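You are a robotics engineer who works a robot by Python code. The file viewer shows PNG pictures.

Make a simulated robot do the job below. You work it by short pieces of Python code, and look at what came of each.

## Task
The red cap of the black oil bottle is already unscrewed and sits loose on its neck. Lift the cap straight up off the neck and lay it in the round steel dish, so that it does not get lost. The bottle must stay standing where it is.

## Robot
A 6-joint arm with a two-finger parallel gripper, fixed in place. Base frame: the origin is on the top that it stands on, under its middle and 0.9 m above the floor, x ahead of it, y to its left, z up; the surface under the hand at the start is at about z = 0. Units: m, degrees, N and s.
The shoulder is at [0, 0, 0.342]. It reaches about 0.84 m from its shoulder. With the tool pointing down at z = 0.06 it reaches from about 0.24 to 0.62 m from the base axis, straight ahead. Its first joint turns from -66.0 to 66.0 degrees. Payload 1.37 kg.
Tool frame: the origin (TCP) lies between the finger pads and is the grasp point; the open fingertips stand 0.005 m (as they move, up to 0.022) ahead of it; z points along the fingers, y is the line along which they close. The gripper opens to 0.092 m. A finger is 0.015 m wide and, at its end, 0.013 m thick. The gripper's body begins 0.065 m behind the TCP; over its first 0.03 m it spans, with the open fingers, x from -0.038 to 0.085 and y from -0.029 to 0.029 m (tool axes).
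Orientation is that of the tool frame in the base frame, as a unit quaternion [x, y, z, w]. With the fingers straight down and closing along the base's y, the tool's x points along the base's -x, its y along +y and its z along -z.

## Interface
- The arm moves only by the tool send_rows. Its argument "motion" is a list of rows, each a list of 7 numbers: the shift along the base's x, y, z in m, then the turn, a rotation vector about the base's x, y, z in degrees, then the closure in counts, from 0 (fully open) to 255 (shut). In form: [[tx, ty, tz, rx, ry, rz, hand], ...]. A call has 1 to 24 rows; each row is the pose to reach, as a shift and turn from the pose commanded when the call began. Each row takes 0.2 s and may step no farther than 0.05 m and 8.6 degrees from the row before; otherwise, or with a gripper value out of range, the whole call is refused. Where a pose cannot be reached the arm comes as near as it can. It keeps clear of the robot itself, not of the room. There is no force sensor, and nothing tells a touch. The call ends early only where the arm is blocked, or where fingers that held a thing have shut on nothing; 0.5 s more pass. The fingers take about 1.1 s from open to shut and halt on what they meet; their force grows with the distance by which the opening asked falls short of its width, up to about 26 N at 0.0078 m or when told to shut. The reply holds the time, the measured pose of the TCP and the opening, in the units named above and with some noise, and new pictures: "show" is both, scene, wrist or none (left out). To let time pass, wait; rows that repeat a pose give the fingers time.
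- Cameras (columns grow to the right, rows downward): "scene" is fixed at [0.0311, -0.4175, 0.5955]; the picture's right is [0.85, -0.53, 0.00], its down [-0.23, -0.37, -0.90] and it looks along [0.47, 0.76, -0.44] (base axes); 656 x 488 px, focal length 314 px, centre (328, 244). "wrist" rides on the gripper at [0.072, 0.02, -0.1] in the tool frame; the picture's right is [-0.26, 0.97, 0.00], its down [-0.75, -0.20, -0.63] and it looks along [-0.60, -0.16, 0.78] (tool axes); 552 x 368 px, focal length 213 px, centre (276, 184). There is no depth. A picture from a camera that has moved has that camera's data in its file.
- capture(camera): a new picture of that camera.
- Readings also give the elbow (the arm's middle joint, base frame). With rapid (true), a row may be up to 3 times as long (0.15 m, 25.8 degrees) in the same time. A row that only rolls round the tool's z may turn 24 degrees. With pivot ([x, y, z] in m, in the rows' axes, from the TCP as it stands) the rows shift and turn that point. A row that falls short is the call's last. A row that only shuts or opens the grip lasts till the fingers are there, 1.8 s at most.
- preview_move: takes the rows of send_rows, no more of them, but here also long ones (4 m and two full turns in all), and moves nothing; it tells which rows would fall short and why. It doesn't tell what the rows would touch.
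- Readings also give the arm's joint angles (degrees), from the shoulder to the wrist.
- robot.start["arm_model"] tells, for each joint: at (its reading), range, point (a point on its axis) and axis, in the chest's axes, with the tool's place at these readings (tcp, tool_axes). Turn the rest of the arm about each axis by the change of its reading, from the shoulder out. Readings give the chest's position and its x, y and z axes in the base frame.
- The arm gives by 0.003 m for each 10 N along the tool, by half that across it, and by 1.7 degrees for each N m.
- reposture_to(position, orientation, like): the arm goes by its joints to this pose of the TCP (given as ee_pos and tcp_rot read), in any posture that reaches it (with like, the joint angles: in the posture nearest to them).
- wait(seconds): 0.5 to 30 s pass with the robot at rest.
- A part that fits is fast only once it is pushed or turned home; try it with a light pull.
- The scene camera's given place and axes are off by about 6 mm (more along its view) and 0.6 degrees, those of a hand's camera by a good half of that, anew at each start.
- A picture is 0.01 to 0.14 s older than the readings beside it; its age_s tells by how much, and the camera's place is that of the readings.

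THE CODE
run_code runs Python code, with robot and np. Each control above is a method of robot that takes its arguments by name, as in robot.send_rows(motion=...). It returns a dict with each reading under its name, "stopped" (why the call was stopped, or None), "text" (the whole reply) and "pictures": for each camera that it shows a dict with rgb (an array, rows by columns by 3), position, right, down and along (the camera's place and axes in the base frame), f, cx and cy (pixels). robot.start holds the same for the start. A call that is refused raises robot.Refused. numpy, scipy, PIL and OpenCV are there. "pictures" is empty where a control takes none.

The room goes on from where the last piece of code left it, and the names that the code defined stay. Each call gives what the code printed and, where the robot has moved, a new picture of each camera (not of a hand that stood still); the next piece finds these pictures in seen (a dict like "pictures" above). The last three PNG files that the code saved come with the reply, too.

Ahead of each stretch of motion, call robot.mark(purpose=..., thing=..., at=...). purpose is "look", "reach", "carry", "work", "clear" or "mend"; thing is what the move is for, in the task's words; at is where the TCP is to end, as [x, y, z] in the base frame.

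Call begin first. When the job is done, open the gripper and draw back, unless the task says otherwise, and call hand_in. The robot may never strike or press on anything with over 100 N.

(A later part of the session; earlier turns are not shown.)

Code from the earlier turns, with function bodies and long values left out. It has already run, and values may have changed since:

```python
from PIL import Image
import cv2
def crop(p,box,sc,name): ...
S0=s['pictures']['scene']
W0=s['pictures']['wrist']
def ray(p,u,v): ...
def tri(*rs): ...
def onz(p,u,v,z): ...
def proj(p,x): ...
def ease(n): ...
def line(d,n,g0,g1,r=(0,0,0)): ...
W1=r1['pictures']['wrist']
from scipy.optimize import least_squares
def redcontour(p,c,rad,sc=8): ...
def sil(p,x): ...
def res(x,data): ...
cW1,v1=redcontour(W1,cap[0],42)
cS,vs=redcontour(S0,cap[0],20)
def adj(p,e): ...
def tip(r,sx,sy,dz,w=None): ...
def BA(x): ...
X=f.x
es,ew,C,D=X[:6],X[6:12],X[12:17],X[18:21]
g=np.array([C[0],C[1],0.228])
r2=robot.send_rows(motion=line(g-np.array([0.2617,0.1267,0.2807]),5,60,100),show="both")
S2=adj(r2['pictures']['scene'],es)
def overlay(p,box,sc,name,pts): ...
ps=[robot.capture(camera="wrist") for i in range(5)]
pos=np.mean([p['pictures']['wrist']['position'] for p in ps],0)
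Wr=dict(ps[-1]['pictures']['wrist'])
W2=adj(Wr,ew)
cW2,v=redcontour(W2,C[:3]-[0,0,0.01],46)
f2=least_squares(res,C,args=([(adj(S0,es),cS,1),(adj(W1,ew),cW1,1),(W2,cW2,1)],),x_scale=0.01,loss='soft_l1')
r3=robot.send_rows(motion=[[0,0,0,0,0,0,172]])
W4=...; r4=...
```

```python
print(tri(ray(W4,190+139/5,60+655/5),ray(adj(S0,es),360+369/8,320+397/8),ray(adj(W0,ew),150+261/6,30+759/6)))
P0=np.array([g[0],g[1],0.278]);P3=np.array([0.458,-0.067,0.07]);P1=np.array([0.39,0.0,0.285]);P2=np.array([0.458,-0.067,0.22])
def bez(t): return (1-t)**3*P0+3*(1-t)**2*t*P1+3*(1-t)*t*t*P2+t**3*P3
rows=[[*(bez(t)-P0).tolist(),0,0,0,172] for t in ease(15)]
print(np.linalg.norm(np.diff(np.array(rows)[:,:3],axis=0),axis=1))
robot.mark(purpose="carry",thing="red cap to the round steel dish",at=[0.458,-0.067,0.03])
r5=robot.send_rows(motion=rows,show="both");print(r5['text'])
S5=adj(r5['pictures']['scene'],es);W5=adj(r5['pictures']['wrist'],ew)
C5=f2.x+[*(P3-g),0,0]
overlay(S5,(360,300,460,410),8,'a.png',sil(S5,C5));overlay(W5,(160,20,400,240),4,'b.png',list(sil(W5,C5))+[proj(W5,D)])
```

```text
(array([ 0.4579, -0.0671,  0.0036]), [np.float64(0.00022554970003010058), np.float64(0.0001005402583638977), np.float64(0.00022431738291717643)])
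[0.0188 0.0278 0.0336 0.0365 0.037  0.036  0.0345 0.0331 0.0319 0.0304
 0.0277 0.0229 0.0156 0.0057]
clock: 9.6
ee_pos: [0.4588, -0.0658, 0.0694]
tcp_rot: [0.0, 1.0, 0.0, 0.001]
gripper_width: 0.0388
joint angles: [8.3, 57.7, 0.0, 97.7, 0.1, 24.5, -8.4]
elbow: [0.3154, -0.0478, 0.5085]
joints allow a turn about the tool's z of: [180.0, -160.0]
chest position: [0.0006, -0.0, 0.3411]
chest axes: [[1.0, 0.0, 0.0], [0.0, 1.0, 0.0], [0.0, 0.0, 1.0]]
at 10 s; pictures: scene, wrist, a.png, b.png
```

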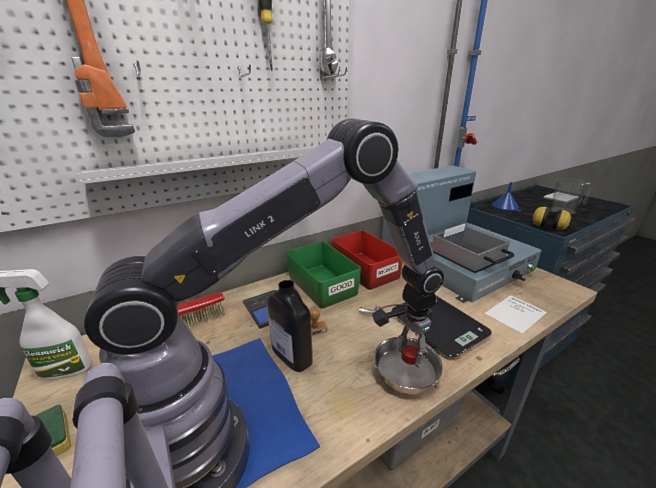

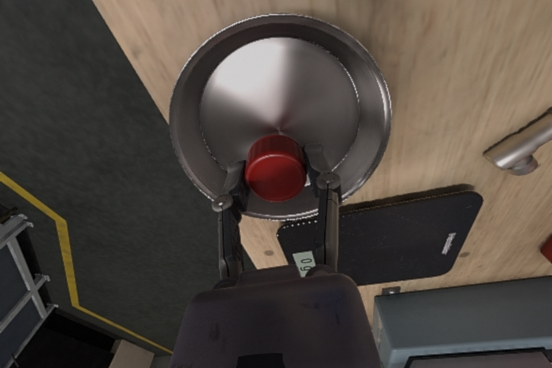

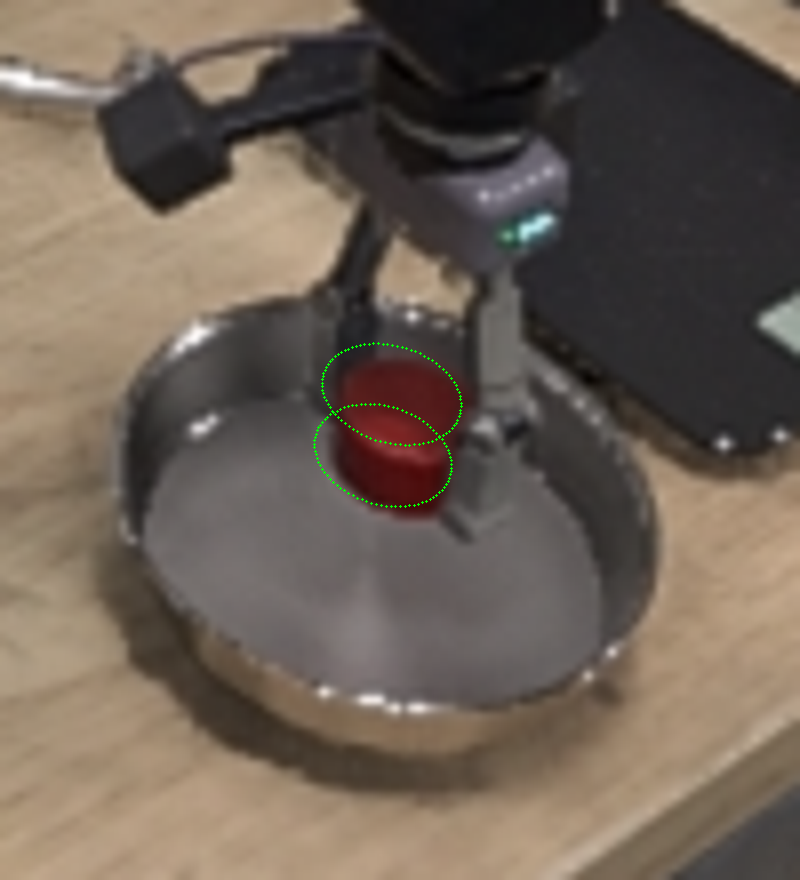

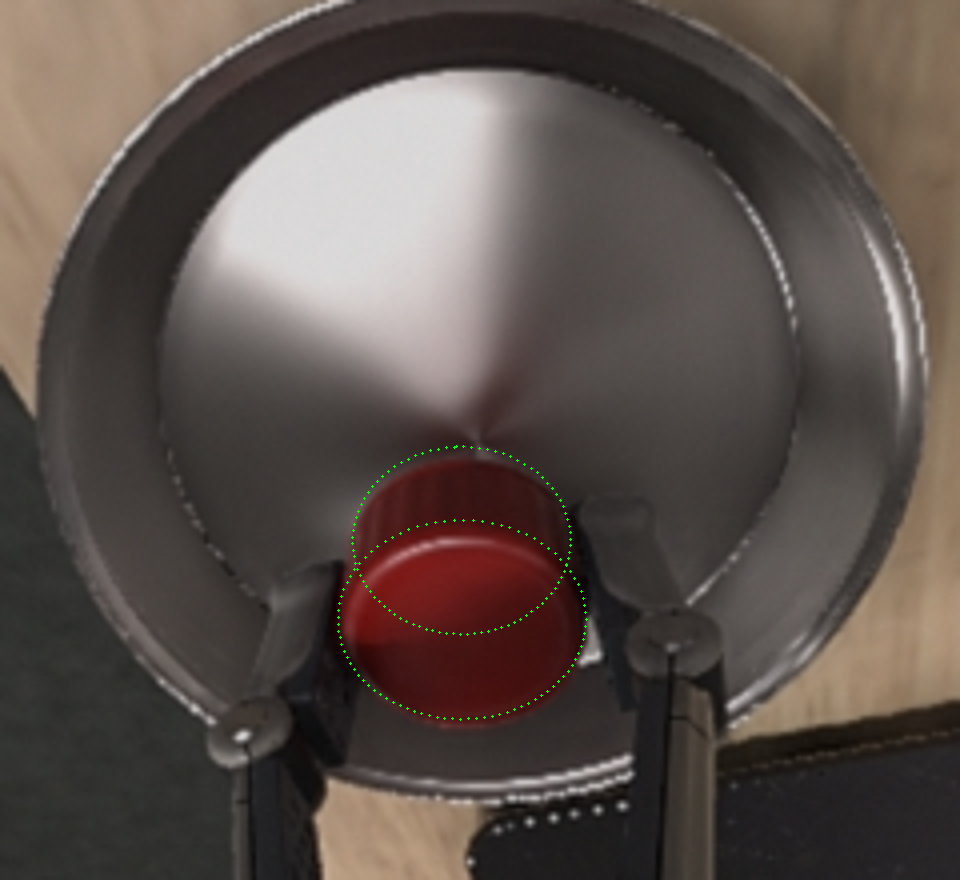

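```python
rW5=ray(W5,160+480/4,20+444/4);rW4=ray(W4,190+139/5,60+655/5);rW0=ray(adj(W0,ew),150+261/6,30+759/6)
print(tri(rW5,rW4,rW0))
print(tri(rW5,ray(S5,360+369/8,320+397/8)))
print(tri(rW5,ray(S5,360+369/8-1.2,320+397/8-1.4)))
cW5,v=redcontour(W5,C5[:3]-[0,0,0.01],40)
# floor circle size as seen from near and far
def circ(P):
    A=np.c_[2*P[:,:2],np.ones(len(P))];x=np.linalg.lstsq(A,(P[:,:2]**2).sum(1),rcond=None)[0];return x[:2],np.sqrt(x[2]+x[0]**2+x[1]**2)
for z in (0,0.003,0.006):
    print(z,circ(np.array([onz(W5,160+u/4,20+v/4,z) for u,v in [(160,380),(200,230),(330,103),(480,68),(650,108),(760,220),(797,360),(745,540),(210,550)]])),
      circ(np.array([onz(S5,360+u/8,320+v/8,z) for u,v in [(146,365),(200,272),(330,236),(430,250),(520,295),(590,375),(602,440)]])))
```

```text
(array([ 0.4538, -0.0622,  0.0115]), [np.float64(0.001412088911733964), np.float64(0.0014962234868934668), np.float64(0.0003575159694893557)])
(array([ 0.4622, -0.0631, -0.0029]), [np.float64(0.0004557473594166973), np.float64(0.0004557473594166822)])
(array([ 0.4589, -0.0623,  0.0033]), [np.float64(3.721661823166512e-05), np.float64(3.721661823166197e-05)])
0 (array([ 0.4605, -0.0631]), np.float64(0.06681681585506001)) (array([ 0.461 , -0.0664]), np.float64(0.06510876450893849))
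0.003 (array([ 0.4592, -0.0628]), np.float64(0.06564036374239827)) (array([ 0.4589, -0.0681]), np.float64(0.06477905013197746))
0.006 (array([ 0.4578, -0.0625]), np.float64(0.06446391162974031)) (array([ 0.4567, -0.0699]), np.float64(0.06444933575501646))
at 10 s; pictures: none, as the robot has not moved
```

```python
W2r,W4r,W5r=r2['pictures']['wrist'],r4['pictures']['wrist'],r5['pictures']['wrist']
fW=[(160+u/4,20+v/4) for u,v in [(160,380),(200,230),(330,103),(480,68),(650,108),(760,220),(797,360),(745,540),(210,550)]]
fS=[(360+u/8,320+v/8) for u,v in [(146,365),(200,272),(330,236),(430,250),(520,295),(590,375),(602,440)]]
def BA2(x):
    o=BA(x[:25]);o[13]*=0.1
    es,ew,c,D=x[:6],x[6:12],x[12:17],x[18:21];Rr=x[25]
    S=adj(S0,es);a2,a4,a5=adj(W2r,ew),adj(W4r,ew),adj(W5r,ew)
    c5=c+np.r_[np.array(r5['ee_pos'])-np.array(r3['ee_pos']),0,0]
    q=[o,res(c,[(a2,cW2,.15),(a5 if False else a2,cW2,.0)]),(proj(a5,D)-[280,131])/1,(proj(a4,D)-[190+139/5,60+655/5])/.6,
       (proj(S,c5[:3])-[360+404/8,300+409/8])/.6]
    q.append([(np.linalg.norm(onz(a5,u,v,D[2])-D)-Rr)/0.0015 for u,v in fW]);q.append([(np.linalg.norm(onz(S,u,v,D[2])-D)-Rr)/0.002 for u,v in fS])
    return np.concatenate([np.ravel(a) for a in q])
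f3=least_squares(BA2,np.r_[X,0.065],x_scale=0.005);sd=np.sqrt(np.diag(np.linalg.inv(f3.jac.T@f3.jac)));Y=f3.x
print(Y[:12],'\ncap',Y[12:17],sd[12:17],'\ndish',Y[18:21],sd[18:21],Y[25],f3.cost)
print('TCP z for touch',Y[20]+0.2277-(Y[14]-Y[16]))
```

```text
[ 0.0014  0.0036  0.0118 -0.0072 -0.0043  0.0097 -0.0016 -0.0031 -0.0038
 -0.0018  0.0062  0.0018] 
cap [0.2588 0.1244 0.2258 0.019  0.023 ] [0.0006 0.0004 0.0012 0.0003 0.0016] 
dish [ 0.4575 -0.0626  0.0065] [0.0011 0.0006 0.0023] 0.06422317994165809 28.45271853005955
TCP z for touch 0.03145723815894222
at 10 s; pictures: none, as the robot has not moved
```

```python
robot.mark(purpose="carry",thing="red cap into the round steel dish",at=[0.458,-0.064,0.0295])
r6=robot.send_rows(motion=line([0,0.003,-0.0405],6,172,172),show="both");print(r6['text'])
crop(r6['pictures']['scene'],(360,300,460,410),8,'a.png');crop(r6['pictures']['wrist'],(160,20,400,240),4,'b.png')
```

```text
clock: 11.0
ee_pos: [0.4591, -0.0647, 0.0336]
tcp_rot: [0.0, 1.0, 0.0, 0.0]
gripper_width: 0.0388
joint angles: [8.1, 62.7, 0.0, 96.0, 0.0, 21.3, -8.1]
elbow: [0.3286, -0.0458, 0.4802]
joints allow a turn about the tool's z of: [180.0, -160.0]
chest position: [0.0005, -0.0, 0.3411]
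chest axes: [[1.0, 0.0, 0.0002], [0.0, 1.0, 0.0], [-0.0002, 0.0, 1.0]]
at 11 s; pictures: scene, wrist, a.png, b.png
```

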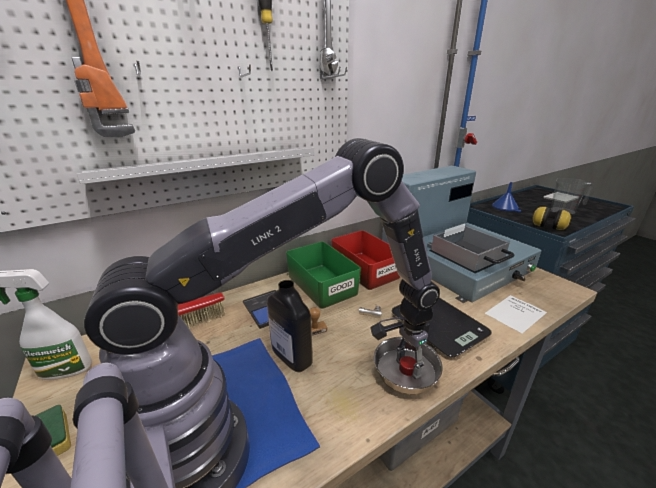

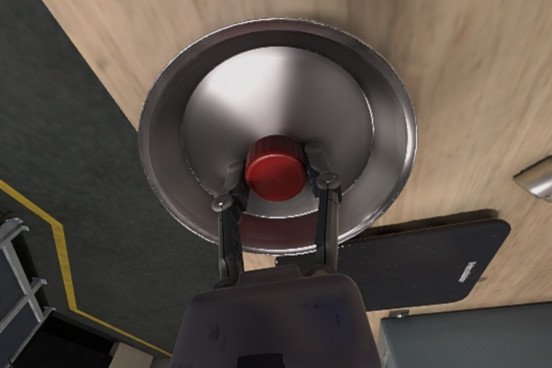

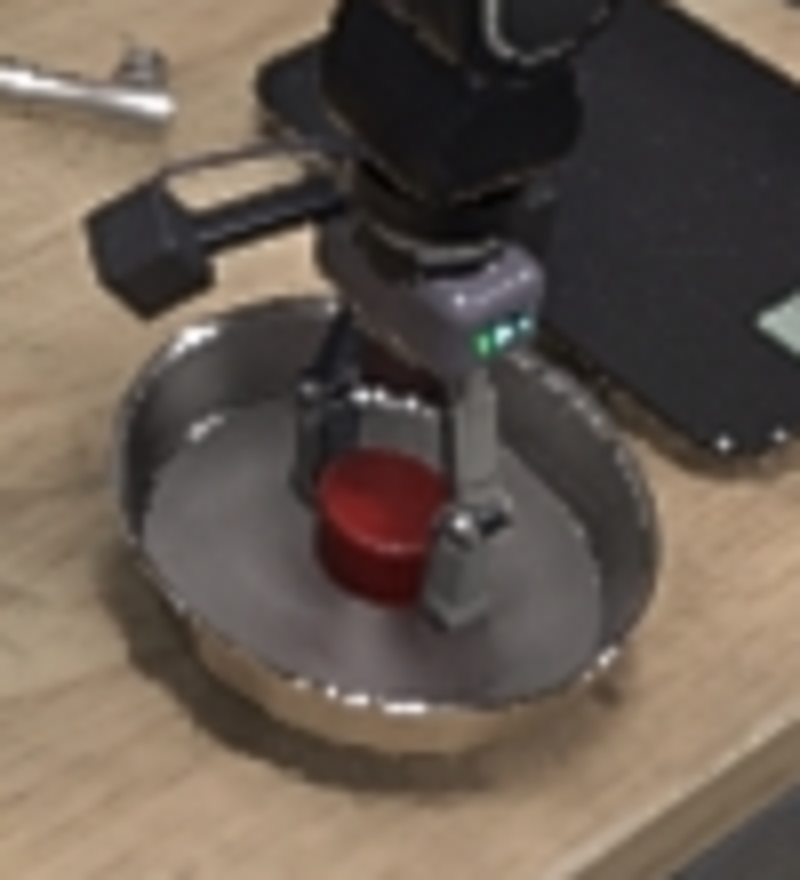

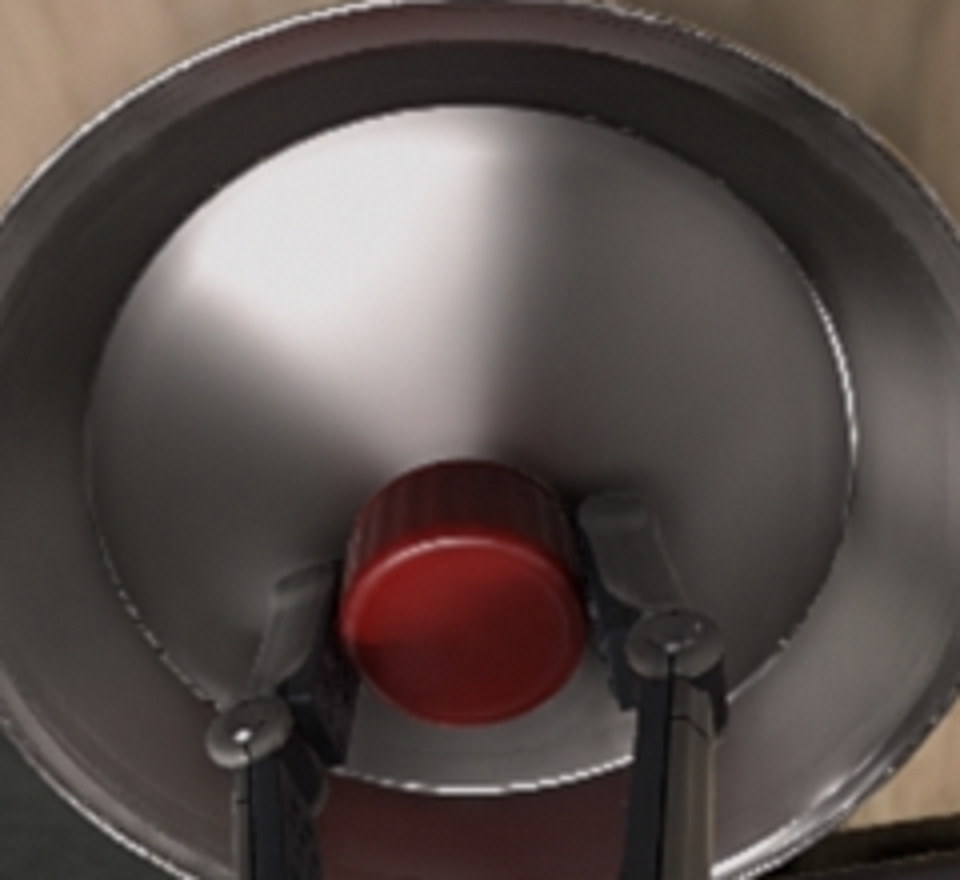

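```python
robot.mark(purpose="clear",thing="red cap in the round steel dish",at=[0.458,-0.064,0.18])
rows=[[0,0,0.003,0,0,0,90],[0,0,0.0035,0,0,0,80],[0,0,0.004,0,0,0,70]]
rows+=[[0,0,0.004+0.146*e,0,0,0,float(round(70*(1-e)))] for e in ease(8)]
r7=robot.send_rows(motion=rows[:3]);print(r7['ee_pos'],r7['gripper_width'])
if r7['gripper_width']>0.05:
    r8=robot.send_rows(motion=line([0,0,0.146],8,70,0),show="both");print(r8['text'])
    a=np.hstack([S0['rgb'][260:410,250:460],r8['pictures']['scene']['rgb'][260:410,250:460]])
    Image.fromarray(a).resize((a.shape[1]*4,a.shape[0]*4),Image.BICUBIC).save('a.png')
```

```text
[0.4585, -0.0641, 0.033] 0.0668
clock: 14.3
ee_pos: [0.4585, -0.0647, 0.1779]
tcp_rot: [0.0, 1.0, 0.002, -0.002]
gripper_width: 0.0906
joint angles: [8.2, 43.7, 0.0, 99.3, 0.3, 37.0, -8.4]
elbow: [0.2702, -0.0408, 0.5806]
joints allow a turn about the tool's z of: [180.0, -160.0]
chest position: [0.0006, -0.0, 0.3411]
chest axes: [[1.0, 0.0, 0.0], [0.0, 1.0, 0.0], [0.0, 0.0, 1.0]]
at 14 s; pictures: scene, wrist, a.png
```

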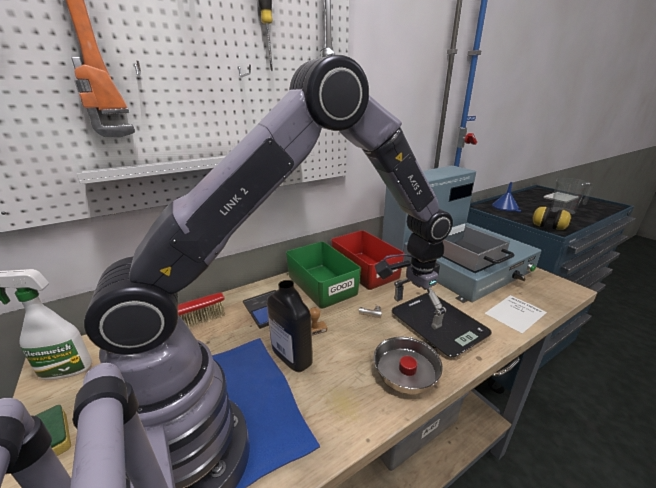

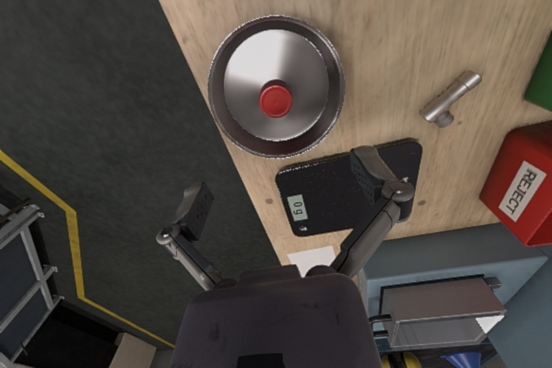

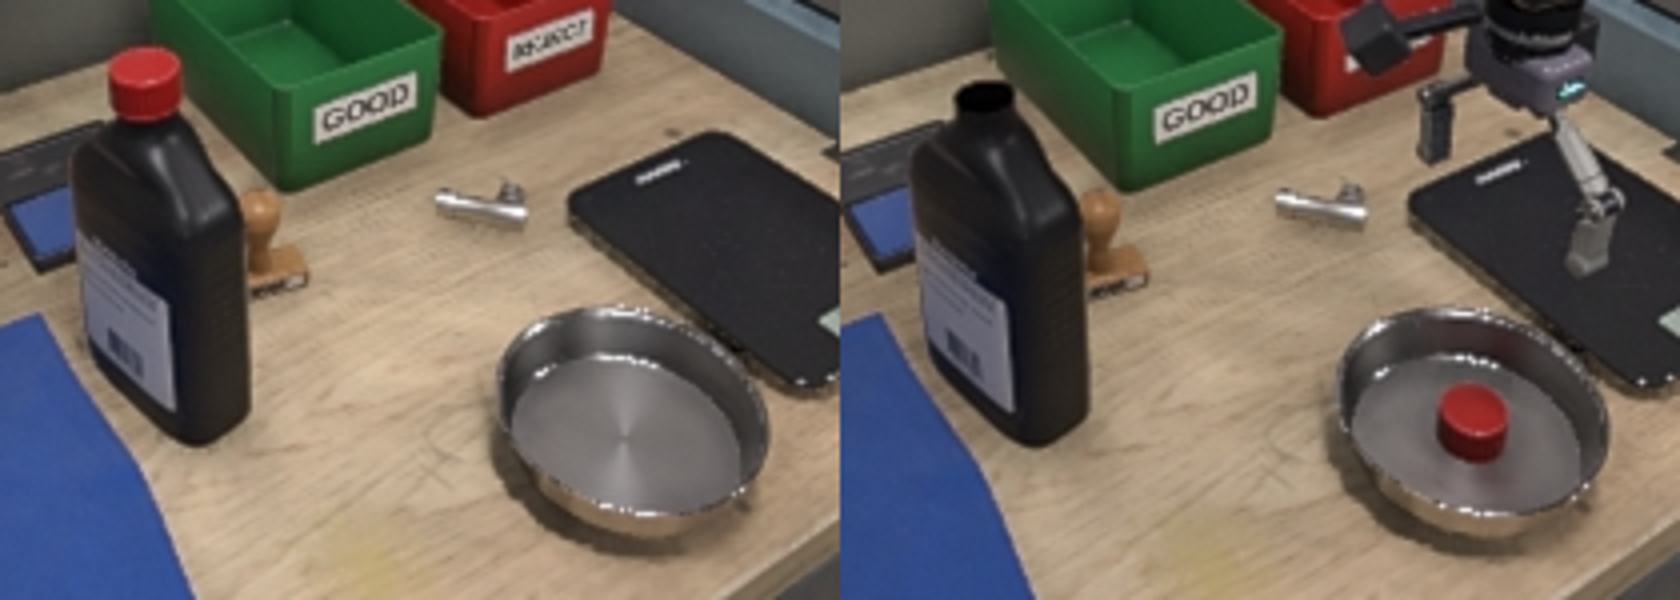

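Request:
hand_in()

```text
Handed in.
```

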